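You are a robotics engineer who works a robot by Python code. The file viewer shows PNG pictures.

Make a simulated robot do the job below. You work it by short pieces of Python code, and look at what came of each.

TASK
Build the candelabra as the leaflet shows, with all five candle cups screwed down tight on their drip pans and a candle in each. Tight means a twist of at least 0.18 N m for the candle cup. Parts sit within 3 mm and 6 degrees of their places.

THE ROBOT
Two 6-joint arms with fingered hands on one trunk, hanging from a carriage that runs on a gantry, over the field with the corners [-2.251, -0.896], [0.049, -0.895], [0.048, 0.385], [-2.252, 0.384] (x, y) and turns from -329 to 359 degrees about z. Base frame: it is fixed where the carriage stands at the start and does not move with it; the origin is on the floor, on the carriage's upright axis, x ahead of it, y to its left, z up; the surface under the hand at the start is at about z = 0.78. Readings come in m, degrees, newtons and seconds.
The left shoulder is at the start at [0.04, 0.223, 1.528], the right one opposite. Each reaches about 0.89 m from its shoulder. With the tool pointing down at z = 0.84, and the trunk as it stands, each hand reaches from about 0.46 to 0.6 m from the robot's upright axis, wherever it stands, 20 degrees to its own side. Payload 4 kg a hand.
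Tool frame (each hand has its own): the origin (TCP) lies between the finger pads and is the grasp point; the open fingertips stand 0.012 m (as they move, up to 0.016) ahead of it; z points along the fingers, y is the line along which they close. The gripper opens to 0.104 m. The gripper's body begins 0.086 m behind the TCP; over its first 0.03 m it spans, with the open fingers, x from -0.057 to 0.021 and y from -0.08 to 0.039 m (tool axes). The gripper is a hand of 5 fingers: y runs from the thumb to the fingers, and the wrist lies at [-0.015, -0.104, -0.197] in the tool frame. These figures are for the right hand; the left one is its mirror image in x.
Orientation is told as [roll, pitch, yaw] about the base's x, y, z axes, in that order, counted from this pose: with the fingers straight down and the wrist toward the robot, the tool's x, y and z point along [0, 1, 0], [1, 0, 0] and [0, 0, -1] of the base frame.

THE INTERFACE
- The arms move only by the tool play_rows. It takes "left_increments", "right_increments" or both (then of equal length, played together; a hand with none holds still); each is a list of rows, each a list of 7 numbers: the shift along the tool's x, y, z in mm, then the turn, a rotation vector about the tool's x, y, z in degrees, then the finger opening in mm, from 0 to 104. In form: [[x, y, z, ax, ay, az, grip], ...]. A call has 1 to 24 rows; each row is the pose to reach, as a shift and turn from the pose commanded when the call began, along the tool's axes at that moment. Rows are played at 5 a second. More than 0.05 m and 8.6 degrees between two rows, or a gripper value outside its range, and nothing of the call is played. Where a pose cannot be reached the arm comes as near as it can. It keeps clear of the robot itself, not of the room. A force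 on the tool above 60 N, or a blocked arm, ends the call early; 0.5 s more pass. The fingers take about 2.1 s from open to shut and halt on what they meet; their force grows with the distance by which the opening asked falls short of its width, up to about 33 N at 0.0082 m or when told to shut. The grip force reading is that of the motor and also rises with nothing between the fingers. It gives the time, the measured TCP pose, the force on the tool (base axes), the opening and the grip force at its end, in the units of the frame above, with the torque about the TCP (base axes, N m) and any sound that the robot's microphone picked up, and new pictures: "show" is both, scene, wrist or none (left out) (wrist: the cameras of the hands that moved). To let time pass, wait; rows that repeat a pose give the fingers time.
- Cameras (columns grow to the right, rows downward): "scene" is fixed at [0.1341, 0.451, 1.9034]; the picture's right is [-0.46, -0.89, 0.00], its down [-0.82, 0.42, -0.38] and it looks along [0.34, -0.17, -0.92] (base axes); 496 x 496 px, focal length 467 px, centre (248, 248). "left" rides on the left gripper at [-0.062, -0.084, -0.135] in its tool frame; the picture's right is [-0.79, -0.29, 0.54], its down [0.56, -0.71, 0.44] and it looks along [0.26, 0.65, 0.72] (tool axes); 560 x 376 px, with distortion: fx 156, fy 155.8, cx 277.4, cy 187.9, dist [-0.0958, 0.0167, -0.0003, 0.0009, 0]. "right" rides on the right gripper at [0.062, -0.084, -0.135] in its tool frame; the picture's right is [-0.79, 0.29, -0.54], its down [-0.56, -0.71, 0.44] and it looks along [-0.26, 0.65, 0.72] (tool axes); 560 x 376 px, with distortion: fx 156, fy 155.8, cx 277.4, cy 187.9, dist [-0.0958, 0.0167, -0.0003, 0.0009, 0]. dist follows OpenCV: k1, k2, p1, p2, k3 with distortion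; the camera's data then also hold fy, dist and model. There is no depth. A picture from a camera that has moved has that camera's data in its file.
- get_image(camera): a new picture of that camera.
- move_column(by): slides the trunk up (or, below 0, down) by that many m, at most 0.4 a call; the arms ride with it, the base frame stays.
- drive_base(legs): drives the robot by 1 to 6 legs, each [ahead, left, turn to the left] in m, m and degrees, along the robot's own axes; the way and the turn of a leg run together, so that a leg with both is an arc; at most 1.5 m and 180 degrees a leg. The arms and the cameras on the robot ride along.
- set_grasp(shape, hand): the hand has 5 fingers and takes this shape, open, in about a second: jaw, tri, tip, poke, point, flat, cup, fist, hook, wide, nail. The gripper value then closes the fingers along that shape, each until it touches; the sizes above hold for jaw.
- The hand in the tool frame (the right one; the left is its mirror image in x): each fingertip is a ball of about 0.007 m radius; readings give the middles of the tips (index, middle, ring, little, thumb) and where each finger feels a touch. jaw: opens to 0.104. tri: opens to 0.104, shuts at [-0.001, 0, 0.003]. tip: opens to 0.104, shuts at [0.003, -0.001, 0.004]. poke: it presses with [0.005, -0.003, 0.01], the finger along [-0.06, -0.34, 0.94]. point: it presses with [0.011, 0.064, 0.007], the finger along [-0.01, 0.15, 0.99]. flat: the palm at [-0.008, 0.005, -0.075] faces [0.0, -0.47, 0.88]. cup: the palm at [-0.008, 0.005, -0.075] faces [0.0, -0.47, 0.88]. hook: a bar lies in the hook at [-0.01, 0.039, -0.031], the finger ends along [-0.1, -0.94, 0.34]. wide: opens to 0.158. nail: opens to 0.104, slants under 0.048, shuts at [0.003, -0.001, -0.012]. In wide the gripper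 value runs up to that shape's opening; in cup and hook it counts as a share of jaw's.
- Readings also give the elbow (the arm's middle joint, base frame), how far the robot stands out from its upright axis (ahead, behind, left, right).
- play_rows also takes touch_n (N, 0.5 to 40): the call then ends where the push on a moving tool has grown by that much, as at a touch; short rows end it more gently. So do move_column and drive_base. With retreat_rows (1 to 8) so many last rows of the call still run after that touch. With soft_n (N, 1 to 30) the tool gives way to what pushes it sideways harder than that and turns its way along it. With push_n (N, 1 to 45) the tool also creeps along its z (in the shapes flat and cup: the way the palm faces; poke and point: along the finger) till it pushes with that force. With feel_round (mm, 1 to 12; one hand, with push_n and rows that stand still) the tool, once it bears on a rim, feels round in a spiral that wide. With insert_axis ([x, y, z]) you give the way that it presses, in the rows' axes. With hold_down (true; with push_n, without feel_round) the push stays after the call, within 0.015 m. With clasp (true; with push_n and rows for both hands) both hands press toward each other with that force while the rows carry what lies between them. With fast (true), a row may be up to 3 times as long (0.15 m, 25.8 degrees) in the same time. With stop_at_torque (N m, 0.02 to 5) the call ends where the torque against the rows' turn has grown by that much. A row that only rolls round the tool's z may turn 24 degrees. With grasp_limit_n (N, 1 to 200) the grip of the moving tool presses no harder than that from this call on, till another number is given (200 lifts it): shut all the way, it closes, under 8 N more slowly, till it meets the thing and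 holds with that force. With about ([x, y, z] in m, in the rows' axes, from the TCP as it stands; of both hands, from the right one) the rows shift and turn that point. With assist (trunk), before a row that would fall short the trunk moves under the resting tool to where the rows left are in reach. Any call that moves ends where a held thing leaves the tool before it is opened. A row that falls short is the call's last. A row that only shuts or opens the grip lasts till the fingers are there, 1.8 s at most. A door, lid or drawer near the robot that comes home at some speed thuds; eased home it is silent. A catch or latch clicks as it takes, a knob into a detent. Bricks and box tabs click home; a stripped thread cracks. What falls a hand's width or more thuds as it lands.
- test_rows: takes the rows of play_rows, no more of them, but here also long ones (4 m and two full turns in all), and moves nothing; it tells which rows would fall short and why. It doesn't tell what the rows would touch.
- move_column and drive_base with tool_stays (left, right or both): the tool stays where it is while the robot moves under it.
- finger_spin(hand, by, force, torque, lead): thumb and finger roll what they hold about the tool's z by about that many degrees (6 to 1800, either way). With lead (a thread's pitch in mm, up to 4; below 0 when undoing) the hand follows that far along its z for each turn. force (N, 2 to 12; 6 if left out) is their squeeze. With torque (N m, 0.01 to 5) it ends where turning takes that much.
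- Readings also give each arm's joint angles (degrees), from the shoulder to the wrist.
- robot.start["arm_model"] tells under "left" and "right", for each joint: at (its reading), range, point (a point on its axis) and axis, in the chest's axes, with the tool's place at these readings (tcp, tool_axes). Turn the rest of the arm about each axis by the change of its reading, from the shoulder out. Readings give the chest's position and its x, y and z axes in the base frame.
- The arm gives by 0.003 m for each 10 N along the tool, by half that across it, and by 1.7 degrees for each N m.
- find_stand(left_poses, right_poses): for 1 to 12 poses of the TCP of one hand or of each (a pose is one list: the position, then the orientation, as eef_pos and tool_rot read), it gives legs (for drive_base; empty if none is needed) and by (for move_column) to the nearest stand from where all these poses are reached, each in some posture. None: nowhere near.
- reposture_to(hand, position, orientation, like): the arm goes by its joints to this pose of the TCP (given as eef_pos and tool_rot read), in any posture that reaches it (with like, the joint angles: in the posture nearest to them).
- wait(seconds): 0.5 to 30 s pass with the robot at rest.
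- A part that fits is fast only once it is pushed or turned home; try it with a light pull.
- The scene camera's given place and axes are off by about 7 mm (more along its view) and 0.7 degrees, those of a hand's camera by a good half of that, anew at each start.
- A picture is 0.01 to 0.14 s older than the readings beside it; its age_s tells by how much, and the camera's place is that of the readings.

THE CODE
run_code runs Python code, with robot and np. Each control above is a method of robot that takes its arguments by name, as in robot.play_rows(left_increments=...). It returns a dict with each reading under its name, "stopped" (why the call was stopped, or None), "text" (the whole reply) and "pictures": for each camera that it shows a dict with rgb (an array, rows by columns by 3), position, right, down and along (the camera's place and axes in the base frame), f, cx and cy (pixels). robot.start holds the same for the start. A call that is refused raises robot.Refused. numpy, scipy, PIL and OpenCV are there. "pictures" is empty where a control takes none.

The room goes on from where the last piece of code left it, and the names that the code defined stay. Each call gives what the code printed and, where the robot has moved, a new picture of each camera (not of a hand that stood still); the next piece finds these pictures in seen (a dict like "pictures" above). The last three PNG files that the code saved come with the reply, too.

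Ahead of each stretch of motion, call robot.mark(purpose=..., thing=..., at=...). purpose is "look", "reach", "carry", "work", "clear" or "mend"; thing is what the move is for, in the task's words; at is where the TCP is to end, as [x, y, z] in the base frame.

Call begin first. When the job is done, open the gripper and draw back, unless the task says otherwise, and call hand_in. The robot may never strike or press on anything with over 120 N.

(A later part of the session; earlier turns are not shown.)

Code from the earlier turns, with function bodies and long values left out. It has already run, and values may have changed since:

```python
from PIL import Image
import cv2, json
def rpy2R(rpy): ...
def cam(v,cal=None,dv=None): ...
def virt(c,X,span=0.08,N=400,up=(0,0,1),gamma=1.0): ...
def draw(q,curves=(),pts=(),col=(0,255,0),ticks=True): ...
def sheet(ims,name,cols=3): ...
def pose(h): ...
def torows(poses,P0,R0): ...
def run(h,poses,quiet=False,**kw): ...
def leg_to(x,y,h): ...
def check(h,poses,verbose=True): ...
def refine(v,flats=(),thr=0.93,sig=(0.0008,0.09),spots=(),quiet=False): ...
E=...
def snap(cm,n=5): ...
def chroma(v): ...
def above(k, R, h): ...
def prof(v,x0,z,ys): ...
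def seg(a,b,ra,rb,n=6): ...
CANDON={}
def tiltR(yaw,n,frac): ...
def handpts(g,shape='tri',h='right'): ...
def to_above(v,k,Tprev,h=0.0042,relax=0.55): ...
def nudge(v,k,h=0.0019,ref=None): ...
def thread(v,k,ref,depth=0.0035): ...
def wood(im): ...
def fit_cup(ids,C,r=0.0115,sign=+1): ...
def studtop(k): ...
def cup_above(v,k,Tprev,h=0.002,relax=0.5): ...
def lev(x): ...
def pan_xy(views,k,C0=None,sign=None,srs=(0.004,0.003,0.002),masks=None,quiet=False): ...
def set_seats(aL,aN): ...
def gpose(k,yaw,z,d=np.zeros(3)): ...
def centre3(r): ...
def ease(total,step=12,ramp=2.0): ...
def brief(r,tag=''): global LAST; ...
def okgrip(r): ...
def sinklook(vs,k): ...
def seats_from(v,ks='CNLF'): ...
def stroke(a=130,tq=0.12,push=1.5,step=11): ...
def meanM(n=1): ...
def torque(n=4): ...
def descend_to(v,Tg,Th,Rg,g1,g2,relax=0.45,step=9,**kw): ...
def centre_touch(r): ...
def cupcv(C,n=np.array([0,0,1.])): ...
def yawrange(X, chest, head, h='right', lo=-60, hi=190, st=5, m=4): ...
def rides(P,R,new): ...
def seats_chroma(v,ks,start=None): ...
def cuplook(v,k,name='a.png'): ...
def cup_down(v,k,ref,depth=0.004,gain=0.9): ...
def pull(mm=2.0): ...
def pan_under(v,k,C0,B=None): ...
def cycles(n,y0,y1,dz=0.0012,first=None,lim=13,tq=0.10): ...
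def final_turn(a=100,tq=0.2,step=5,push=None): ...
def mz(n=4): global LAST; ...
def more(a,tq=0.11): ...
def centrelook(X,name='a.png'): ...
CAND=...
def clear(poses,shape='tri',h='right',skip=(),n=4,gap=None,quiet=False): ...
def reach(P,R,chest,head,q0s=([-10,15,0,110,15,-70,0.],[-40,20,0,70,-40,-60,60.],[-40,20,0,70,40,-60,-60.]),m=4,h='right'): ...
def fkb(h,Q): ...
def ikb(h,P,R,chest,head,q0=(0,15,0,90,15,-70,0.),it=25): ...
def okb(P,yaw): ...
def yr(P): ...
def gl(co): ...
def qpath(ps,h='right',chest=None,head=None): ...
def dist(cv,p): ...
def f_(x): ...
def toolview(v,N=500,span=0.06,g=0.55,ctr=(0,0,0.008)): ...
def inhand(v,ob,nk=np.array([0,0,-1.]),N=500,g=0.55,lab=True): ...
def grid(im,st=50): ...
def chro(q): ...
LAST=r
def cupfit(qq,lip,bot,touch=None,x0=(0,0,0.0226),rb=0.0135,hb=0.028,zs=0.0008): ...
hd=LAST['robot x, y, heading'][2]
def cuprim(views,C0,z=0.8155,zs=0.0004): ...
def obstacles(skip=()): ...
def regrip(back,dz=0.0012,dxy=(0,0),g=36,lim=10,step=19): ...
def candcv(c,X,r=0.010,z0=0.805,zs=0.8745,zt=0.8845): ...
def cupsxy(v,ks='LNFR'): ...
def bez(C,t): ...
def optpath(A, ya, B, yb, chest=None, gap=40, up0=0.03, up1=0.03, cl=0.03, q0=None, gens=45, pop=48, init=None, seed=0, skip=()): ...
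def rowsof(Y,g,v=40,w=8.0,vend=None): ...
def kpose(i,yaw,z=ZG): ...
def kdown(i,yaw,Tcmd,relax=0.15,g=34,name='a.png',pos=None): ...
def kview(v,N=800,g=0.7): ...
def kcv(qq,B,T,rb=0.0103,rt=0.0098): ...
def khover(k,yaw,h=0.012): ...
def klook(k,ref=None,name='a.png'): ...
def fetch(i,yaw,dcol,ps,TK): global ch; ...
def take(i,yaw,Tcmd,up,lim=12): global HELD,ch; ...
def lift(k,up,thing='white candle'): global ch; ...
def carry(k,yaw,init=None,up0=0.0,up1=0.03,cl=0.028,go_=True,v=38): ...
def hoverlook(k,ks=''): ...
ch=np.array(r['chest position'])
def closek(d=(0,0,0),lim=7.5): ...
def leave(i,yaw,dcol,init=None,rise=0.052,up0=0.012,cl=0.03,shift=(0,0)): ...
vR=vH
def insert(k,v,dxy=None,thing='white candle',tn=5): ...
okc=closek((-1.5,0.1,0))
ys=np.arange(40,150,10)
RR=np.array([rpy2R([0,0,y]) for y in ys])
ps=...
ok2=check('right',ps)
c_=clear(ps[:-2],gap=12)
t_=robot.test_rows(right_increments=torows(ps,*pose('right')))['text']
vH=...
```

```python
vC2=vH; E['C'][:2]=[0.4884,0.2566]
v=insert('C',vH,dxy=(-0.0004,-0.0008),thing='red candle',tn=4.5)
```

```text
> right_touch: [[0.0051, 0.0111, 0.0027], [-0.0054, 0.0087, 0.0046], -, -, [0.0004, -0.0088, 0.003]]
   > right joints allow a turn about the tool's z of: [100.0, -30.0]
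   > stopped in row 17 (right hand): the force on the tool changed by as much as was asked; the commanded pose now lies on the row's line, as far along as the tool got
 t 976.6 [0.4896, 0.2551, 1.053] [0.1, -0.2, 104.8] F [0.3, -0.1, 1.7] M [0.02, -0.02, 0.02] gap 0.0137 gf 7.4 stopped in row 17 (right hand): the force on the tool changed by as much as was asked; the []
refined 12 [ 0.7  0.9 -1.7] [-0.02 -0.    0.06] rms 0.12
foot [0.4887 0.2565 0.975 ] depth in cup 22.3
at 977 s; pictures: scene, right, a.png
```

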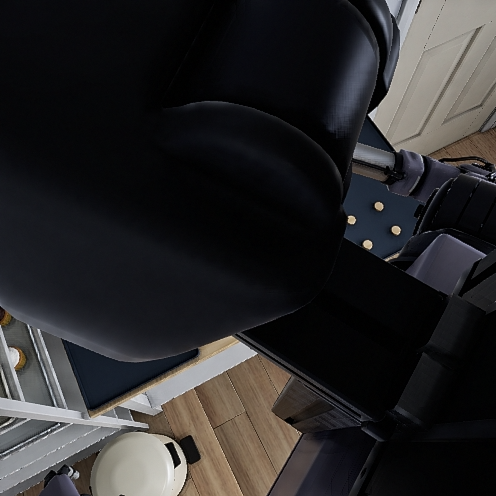

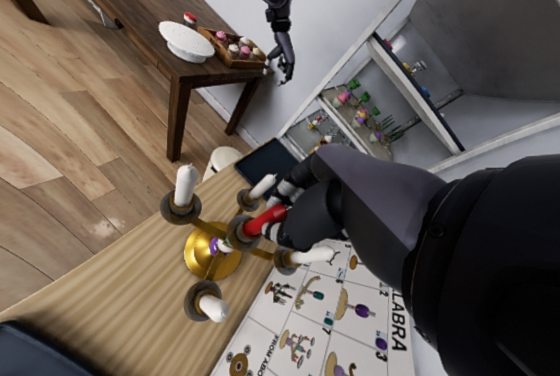

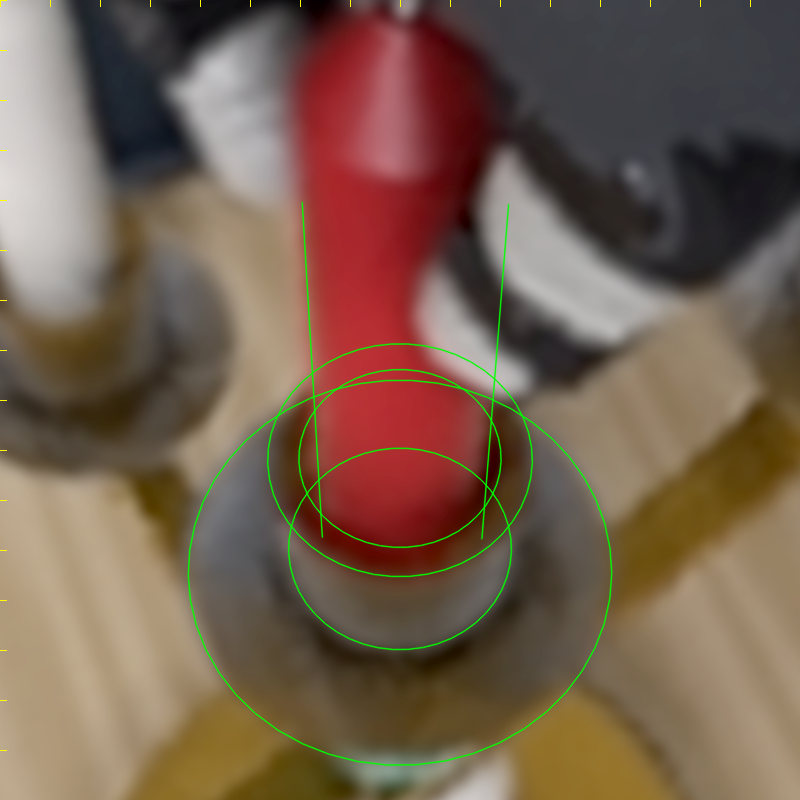

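```python
HELD=[]; CANDON['C']=0.1255
P,R=pose('right'); PK=np.array([0.585,-0.01,1.0])
pre=[(P,R,20),(P+[0,0,0.001],R,31),(P+[0,0,0.008],R,37),(P+[0,0,0.026],R,40),(P+[0,0,0.046],R,42)]
Y=optpath(P+[0,0,0.051],LAST['right_tool_rot'][2],PK,50,gap=44,up0=0.012,up1=0.0,cl=0.04,init=[(0.52,0.22,1.11,102),(0.56,0.15,1.07,88),(0.58,0.08,1.03,70),(0.585,0.02,1.005,55)])
ps=pre+rowsof(Y,48,v=38); ok_=check('right',ps); clear(ps[5:]); qpath(ps[4:]); t_=robot.test_rows(right_increments=torows(ps,*pose('right')))['text']; print(t_[:40])
```

```text
cost 2.74
check n=22 margin 11 maxdq 66 min|q6| 3 q2 42..77 rack 0.58 err 0.0300 [-54.  76.   0.  81. -22.  20.  82.]
clear: ['candleC 22 @0 [9, 31, 4]', 'candleF 34 @6 [9, 31, 4]', 'candleR 46 @10 [0, -47, -30]', 'cupR 76 @11 [0, -31, 3]']
[0.49  0.255 1.099] [  0.  -0. 105.] [-11.  53.   0. 130.  79. -76. -44.] 0.0000
[0.492 0.256 1.108] [  0.   0. 103.] [-12.  55.   0. 132.  79. -74. -40.] 0.0000
[0.499 0.256 1.111] [ 0.  0. 97.] [-13.  57.   0. 133.  77. -69. -34.] 0.0000
[0.508 0.252 1.111] [ 0.  0. 89.] [-16.  61.   0. 133.  73. -63. -26.] 0.0000
[0.519 0.245 1.108] [ 0.  0. 81.] [-20.  64.   0. 133.  68. -56. -18.] 0.0000
[0.531 0.235 1.103] [ 0.  0. 74.] [-23.  66.   0. 132.  62. -51.  -9.] 0.0000
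[0.546 0.224 1.094] [ 0.  0. 66.] [-25.  65.   0. 130.  56. -49.  -1.] 0.0000
[0.562 0.211 1.083] [ 0.  0. 59.] [-25.  62.   0. 128.  51. -49.   5.] 0.0000
[0.58  0.199 1.067] [ 0.  0. 51.] [-23.  57.   0. 124.  46. -51.   8.] 0.0000
[0.598 0.186 1.046] [ 0.  0. 43.] [-20.  51.   0. 120.  40. -53.  10.] 0.0000
[0.614 0.17  1.018] [ 0.  0. 36.] [-18.  45.   0. 114.  35. -53.  12.] 0.0000
[0.62  0.151 0.988] [ 0.  0. 30.] [-18.  42.   0. 108.  31. -49.  14.] 0.0000
[0.613 0.123 0.967] [ 0.  0. 29.] [-22.  44.   0. 105.  32. -43.  15.] 0.0000
[0.602 0.09  0.96 ] [ 0.  0. 32.] [-29.  51.   0. 104.  37. -34.  15.] 0.0000
[0.592 0.055 0.965] [ 0.  0. 37.] [-38.  61.   0. 103.  45. -23.  13.] 0.0000
[0.586 0.022 0.979] [ 0.  0. 43.] [-53.  77.   0. 100.  44.  -3.  23.] 0.0000
[ 0.584 -0.002  0.994] [ 0.  0. 48.] [-53.  75.   0.  83. -22.  18.  82.] 0.0166
[ 0.585 -0.01   1.   ] [ 0.  0. 50.] [-54.  76.   0.  81. -22.  20.  82.] 0.0300
right hand would fall short: row 21, 22
at 977 s; pictures: scene
```

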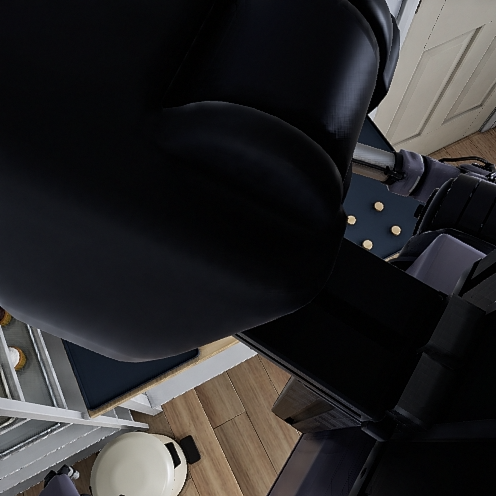

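```python
ps=pre+[(P+[0,0,0.060],R,46),(P+[0,0,0.065],R,48),(P+[0,0,0.065],R,48)]
ok_=check('right',ps); NB=(-0.17,0.22,29); b0=np.array(LAST['robot x, y, heading'])
c_=clear([(*rides(ps[-1][0],R,b0+(np.array(NB)-b0)*t),48) for t in np.linspace(0,1,25)]); print(rides(ps[-1][0],R,NB)[0],rides(*pose('left'),NB)[0])
if ok_ and c_>0.015:
    robot.mark(purpose='clear',thing='red candle',at=[round(float(x),4) for x in rides(ps[-1][0],R,NB)[0]])
    r=run('right',ps,quiet=True,grasp_limit_n=10); brief(r)
    vE1=snap('right')
    if not r['stopped']:
        r=robot.drive_base(legs=[leg_to(*NB)]); brief(r); print(r['robot x, y, heading'],r['left_eef_pos'])
        vE2=snap('right'); vE3=snap('scene')
        Image.fromarray(vE1['rgb'] if 'rgb' in vE1 else cam(vE1)['rgb']).resize((1120,752),Image.LANCZOS).save('a.png')
```

```text
check n=8 margin 12 maxdq 5 min|q6| 73 q2 43..58 rack 0.58 err 0.0000 [-11.  58.   0. 132.  82. -73. -41.]
clear: ['candleC 26 @2 [-10, 31, 4]', 'candleN 42 @11 [-10, 31, 4]', 'candleF 92 @0 [-10, 31, 4]', 'cupC 106 @2 [-10, 31, 4]']
[0.2758 0.1285 1.118 ] [-0.0251  0.634   0.9599]
   > right joints allow a turn about the tool's z of: [50.0, -30.0]
 t 979.2 [0.4908, 0.252, 1.1152] [0.1, -0.1, 104.9] F [-0.2, 0.2, -0.2] M [0.03, 0.02, -0.01] gap 0.0477 gf 0.1  []
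 t 981.2 [0.2806, 0.1284, 1.1165] [0.1, -0.1, 104.9] F [0.4, -1.0, -0.6] M [-0.01, 0.01, -0.02] gap 0.0478 gf 0.0  []
[-0.1639, 0.2237, 29.2] [-0.0204, 0.6369, 0.9574]
at 981 s; pictures: scene, right, left, a.png
```

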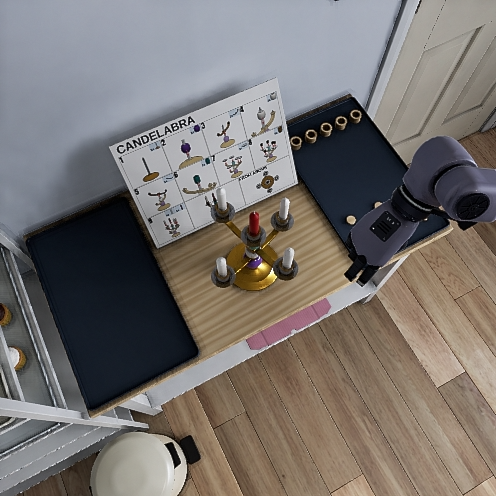

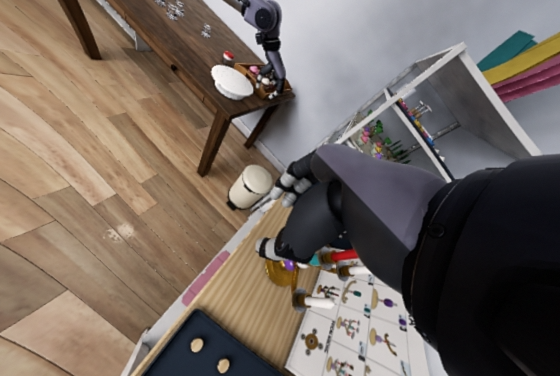

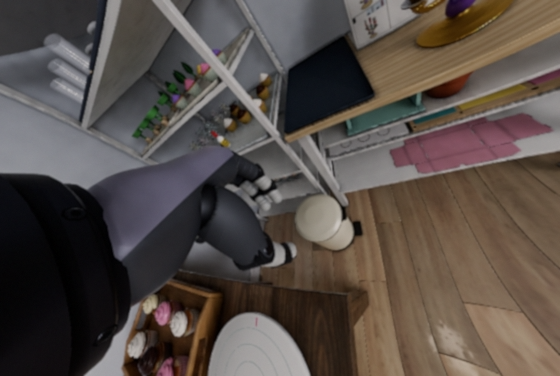

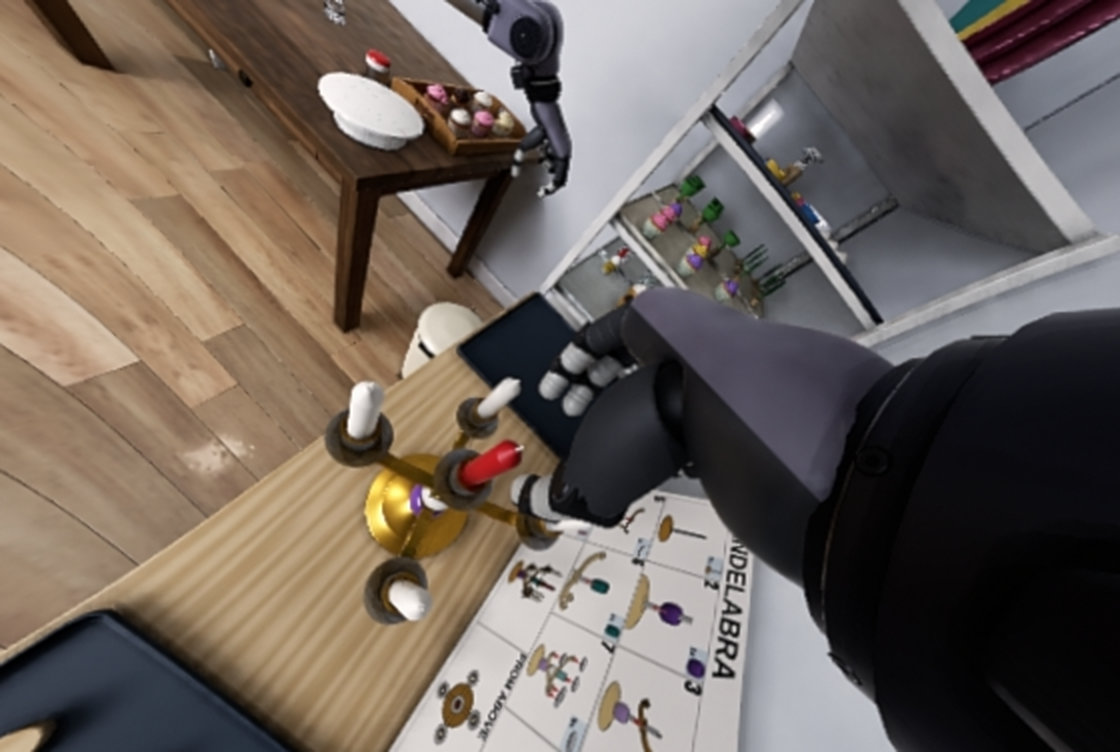

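```python
refine(vE1); refine(vE2)
def ov(v,k):
    q=virt(cam(v),E[k]+[0,0,0.065],0.14,380,gamma=0.75); im=draw(q,candcv(q,E[k],r=0.0098,z0=E[k][2]+0.0368,zs=E[k][2]+0.104,zt=E[k][2]+0.1155),ticks=False); cv2.putText(im,k,(8,28),0,0.9,(255,255,0),2); return im
sheet([ov(vE1,k) for k in 'LNRC']+[ov(vR,k) for k in 'LNF']+[ov(vC2,'F')]+[ov(vE2,'R'),ov(vE2,'C'),ov(vC2,'N'),ov(vC2,'R')],'a.png',4)
im=cam(vE3)['rgb'][70:310,100:340]; Image.fromarray(im).resize((1200,1200),Image.LANCZOS).save('b.png')
```

```text
refined 19 [-0.5  2.2 -0.7] [-0.03 -0.01  0.12] rms 0.11
refined 14 [ 1.   1.1 -1.2] [-0.03  0.02  0.08] rms 0.12
at 981 s; pictures: a.png, b.png
```

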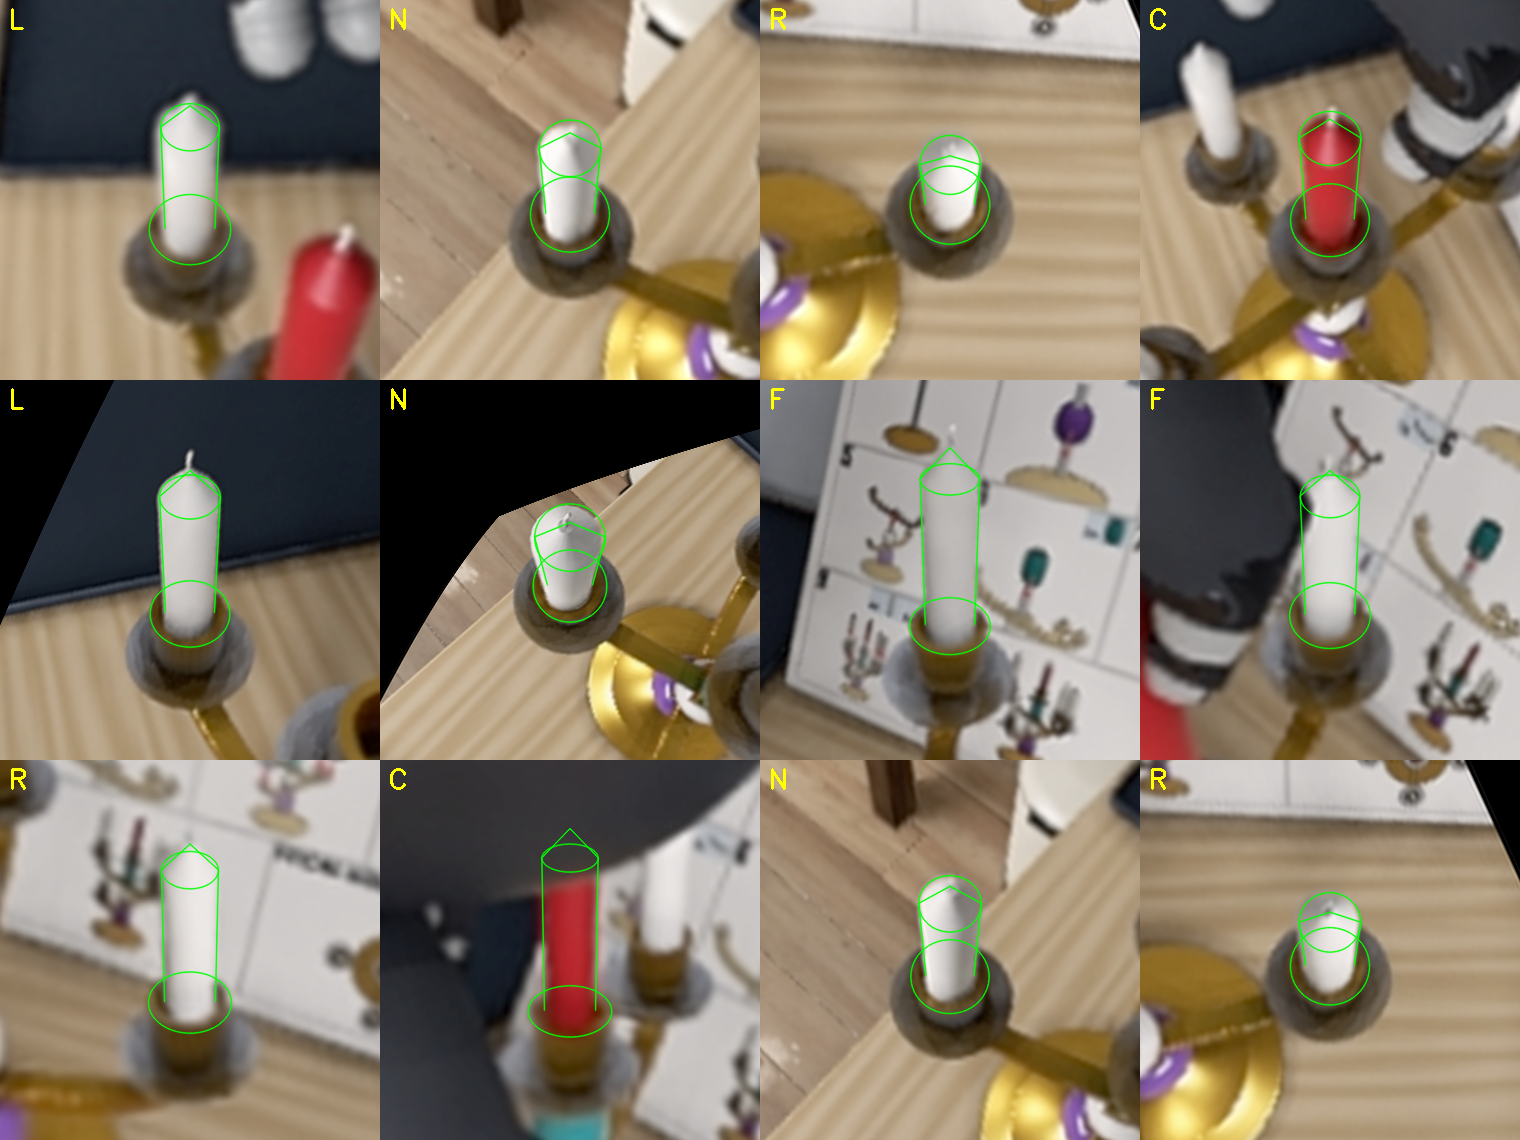

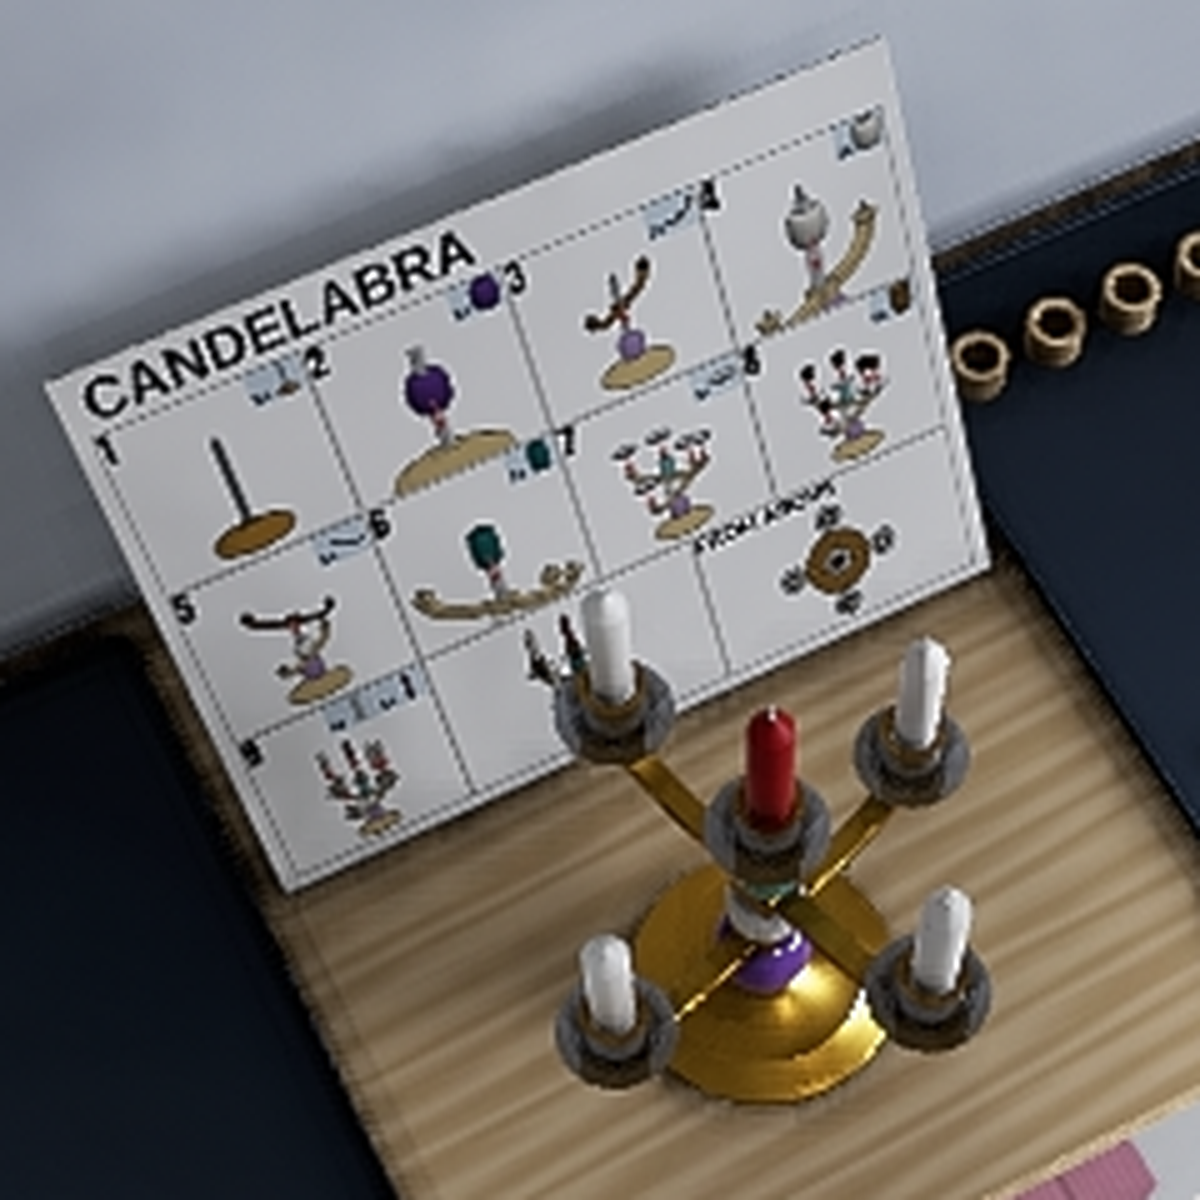

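Request:
hand_in()

```text
Handed in.
```

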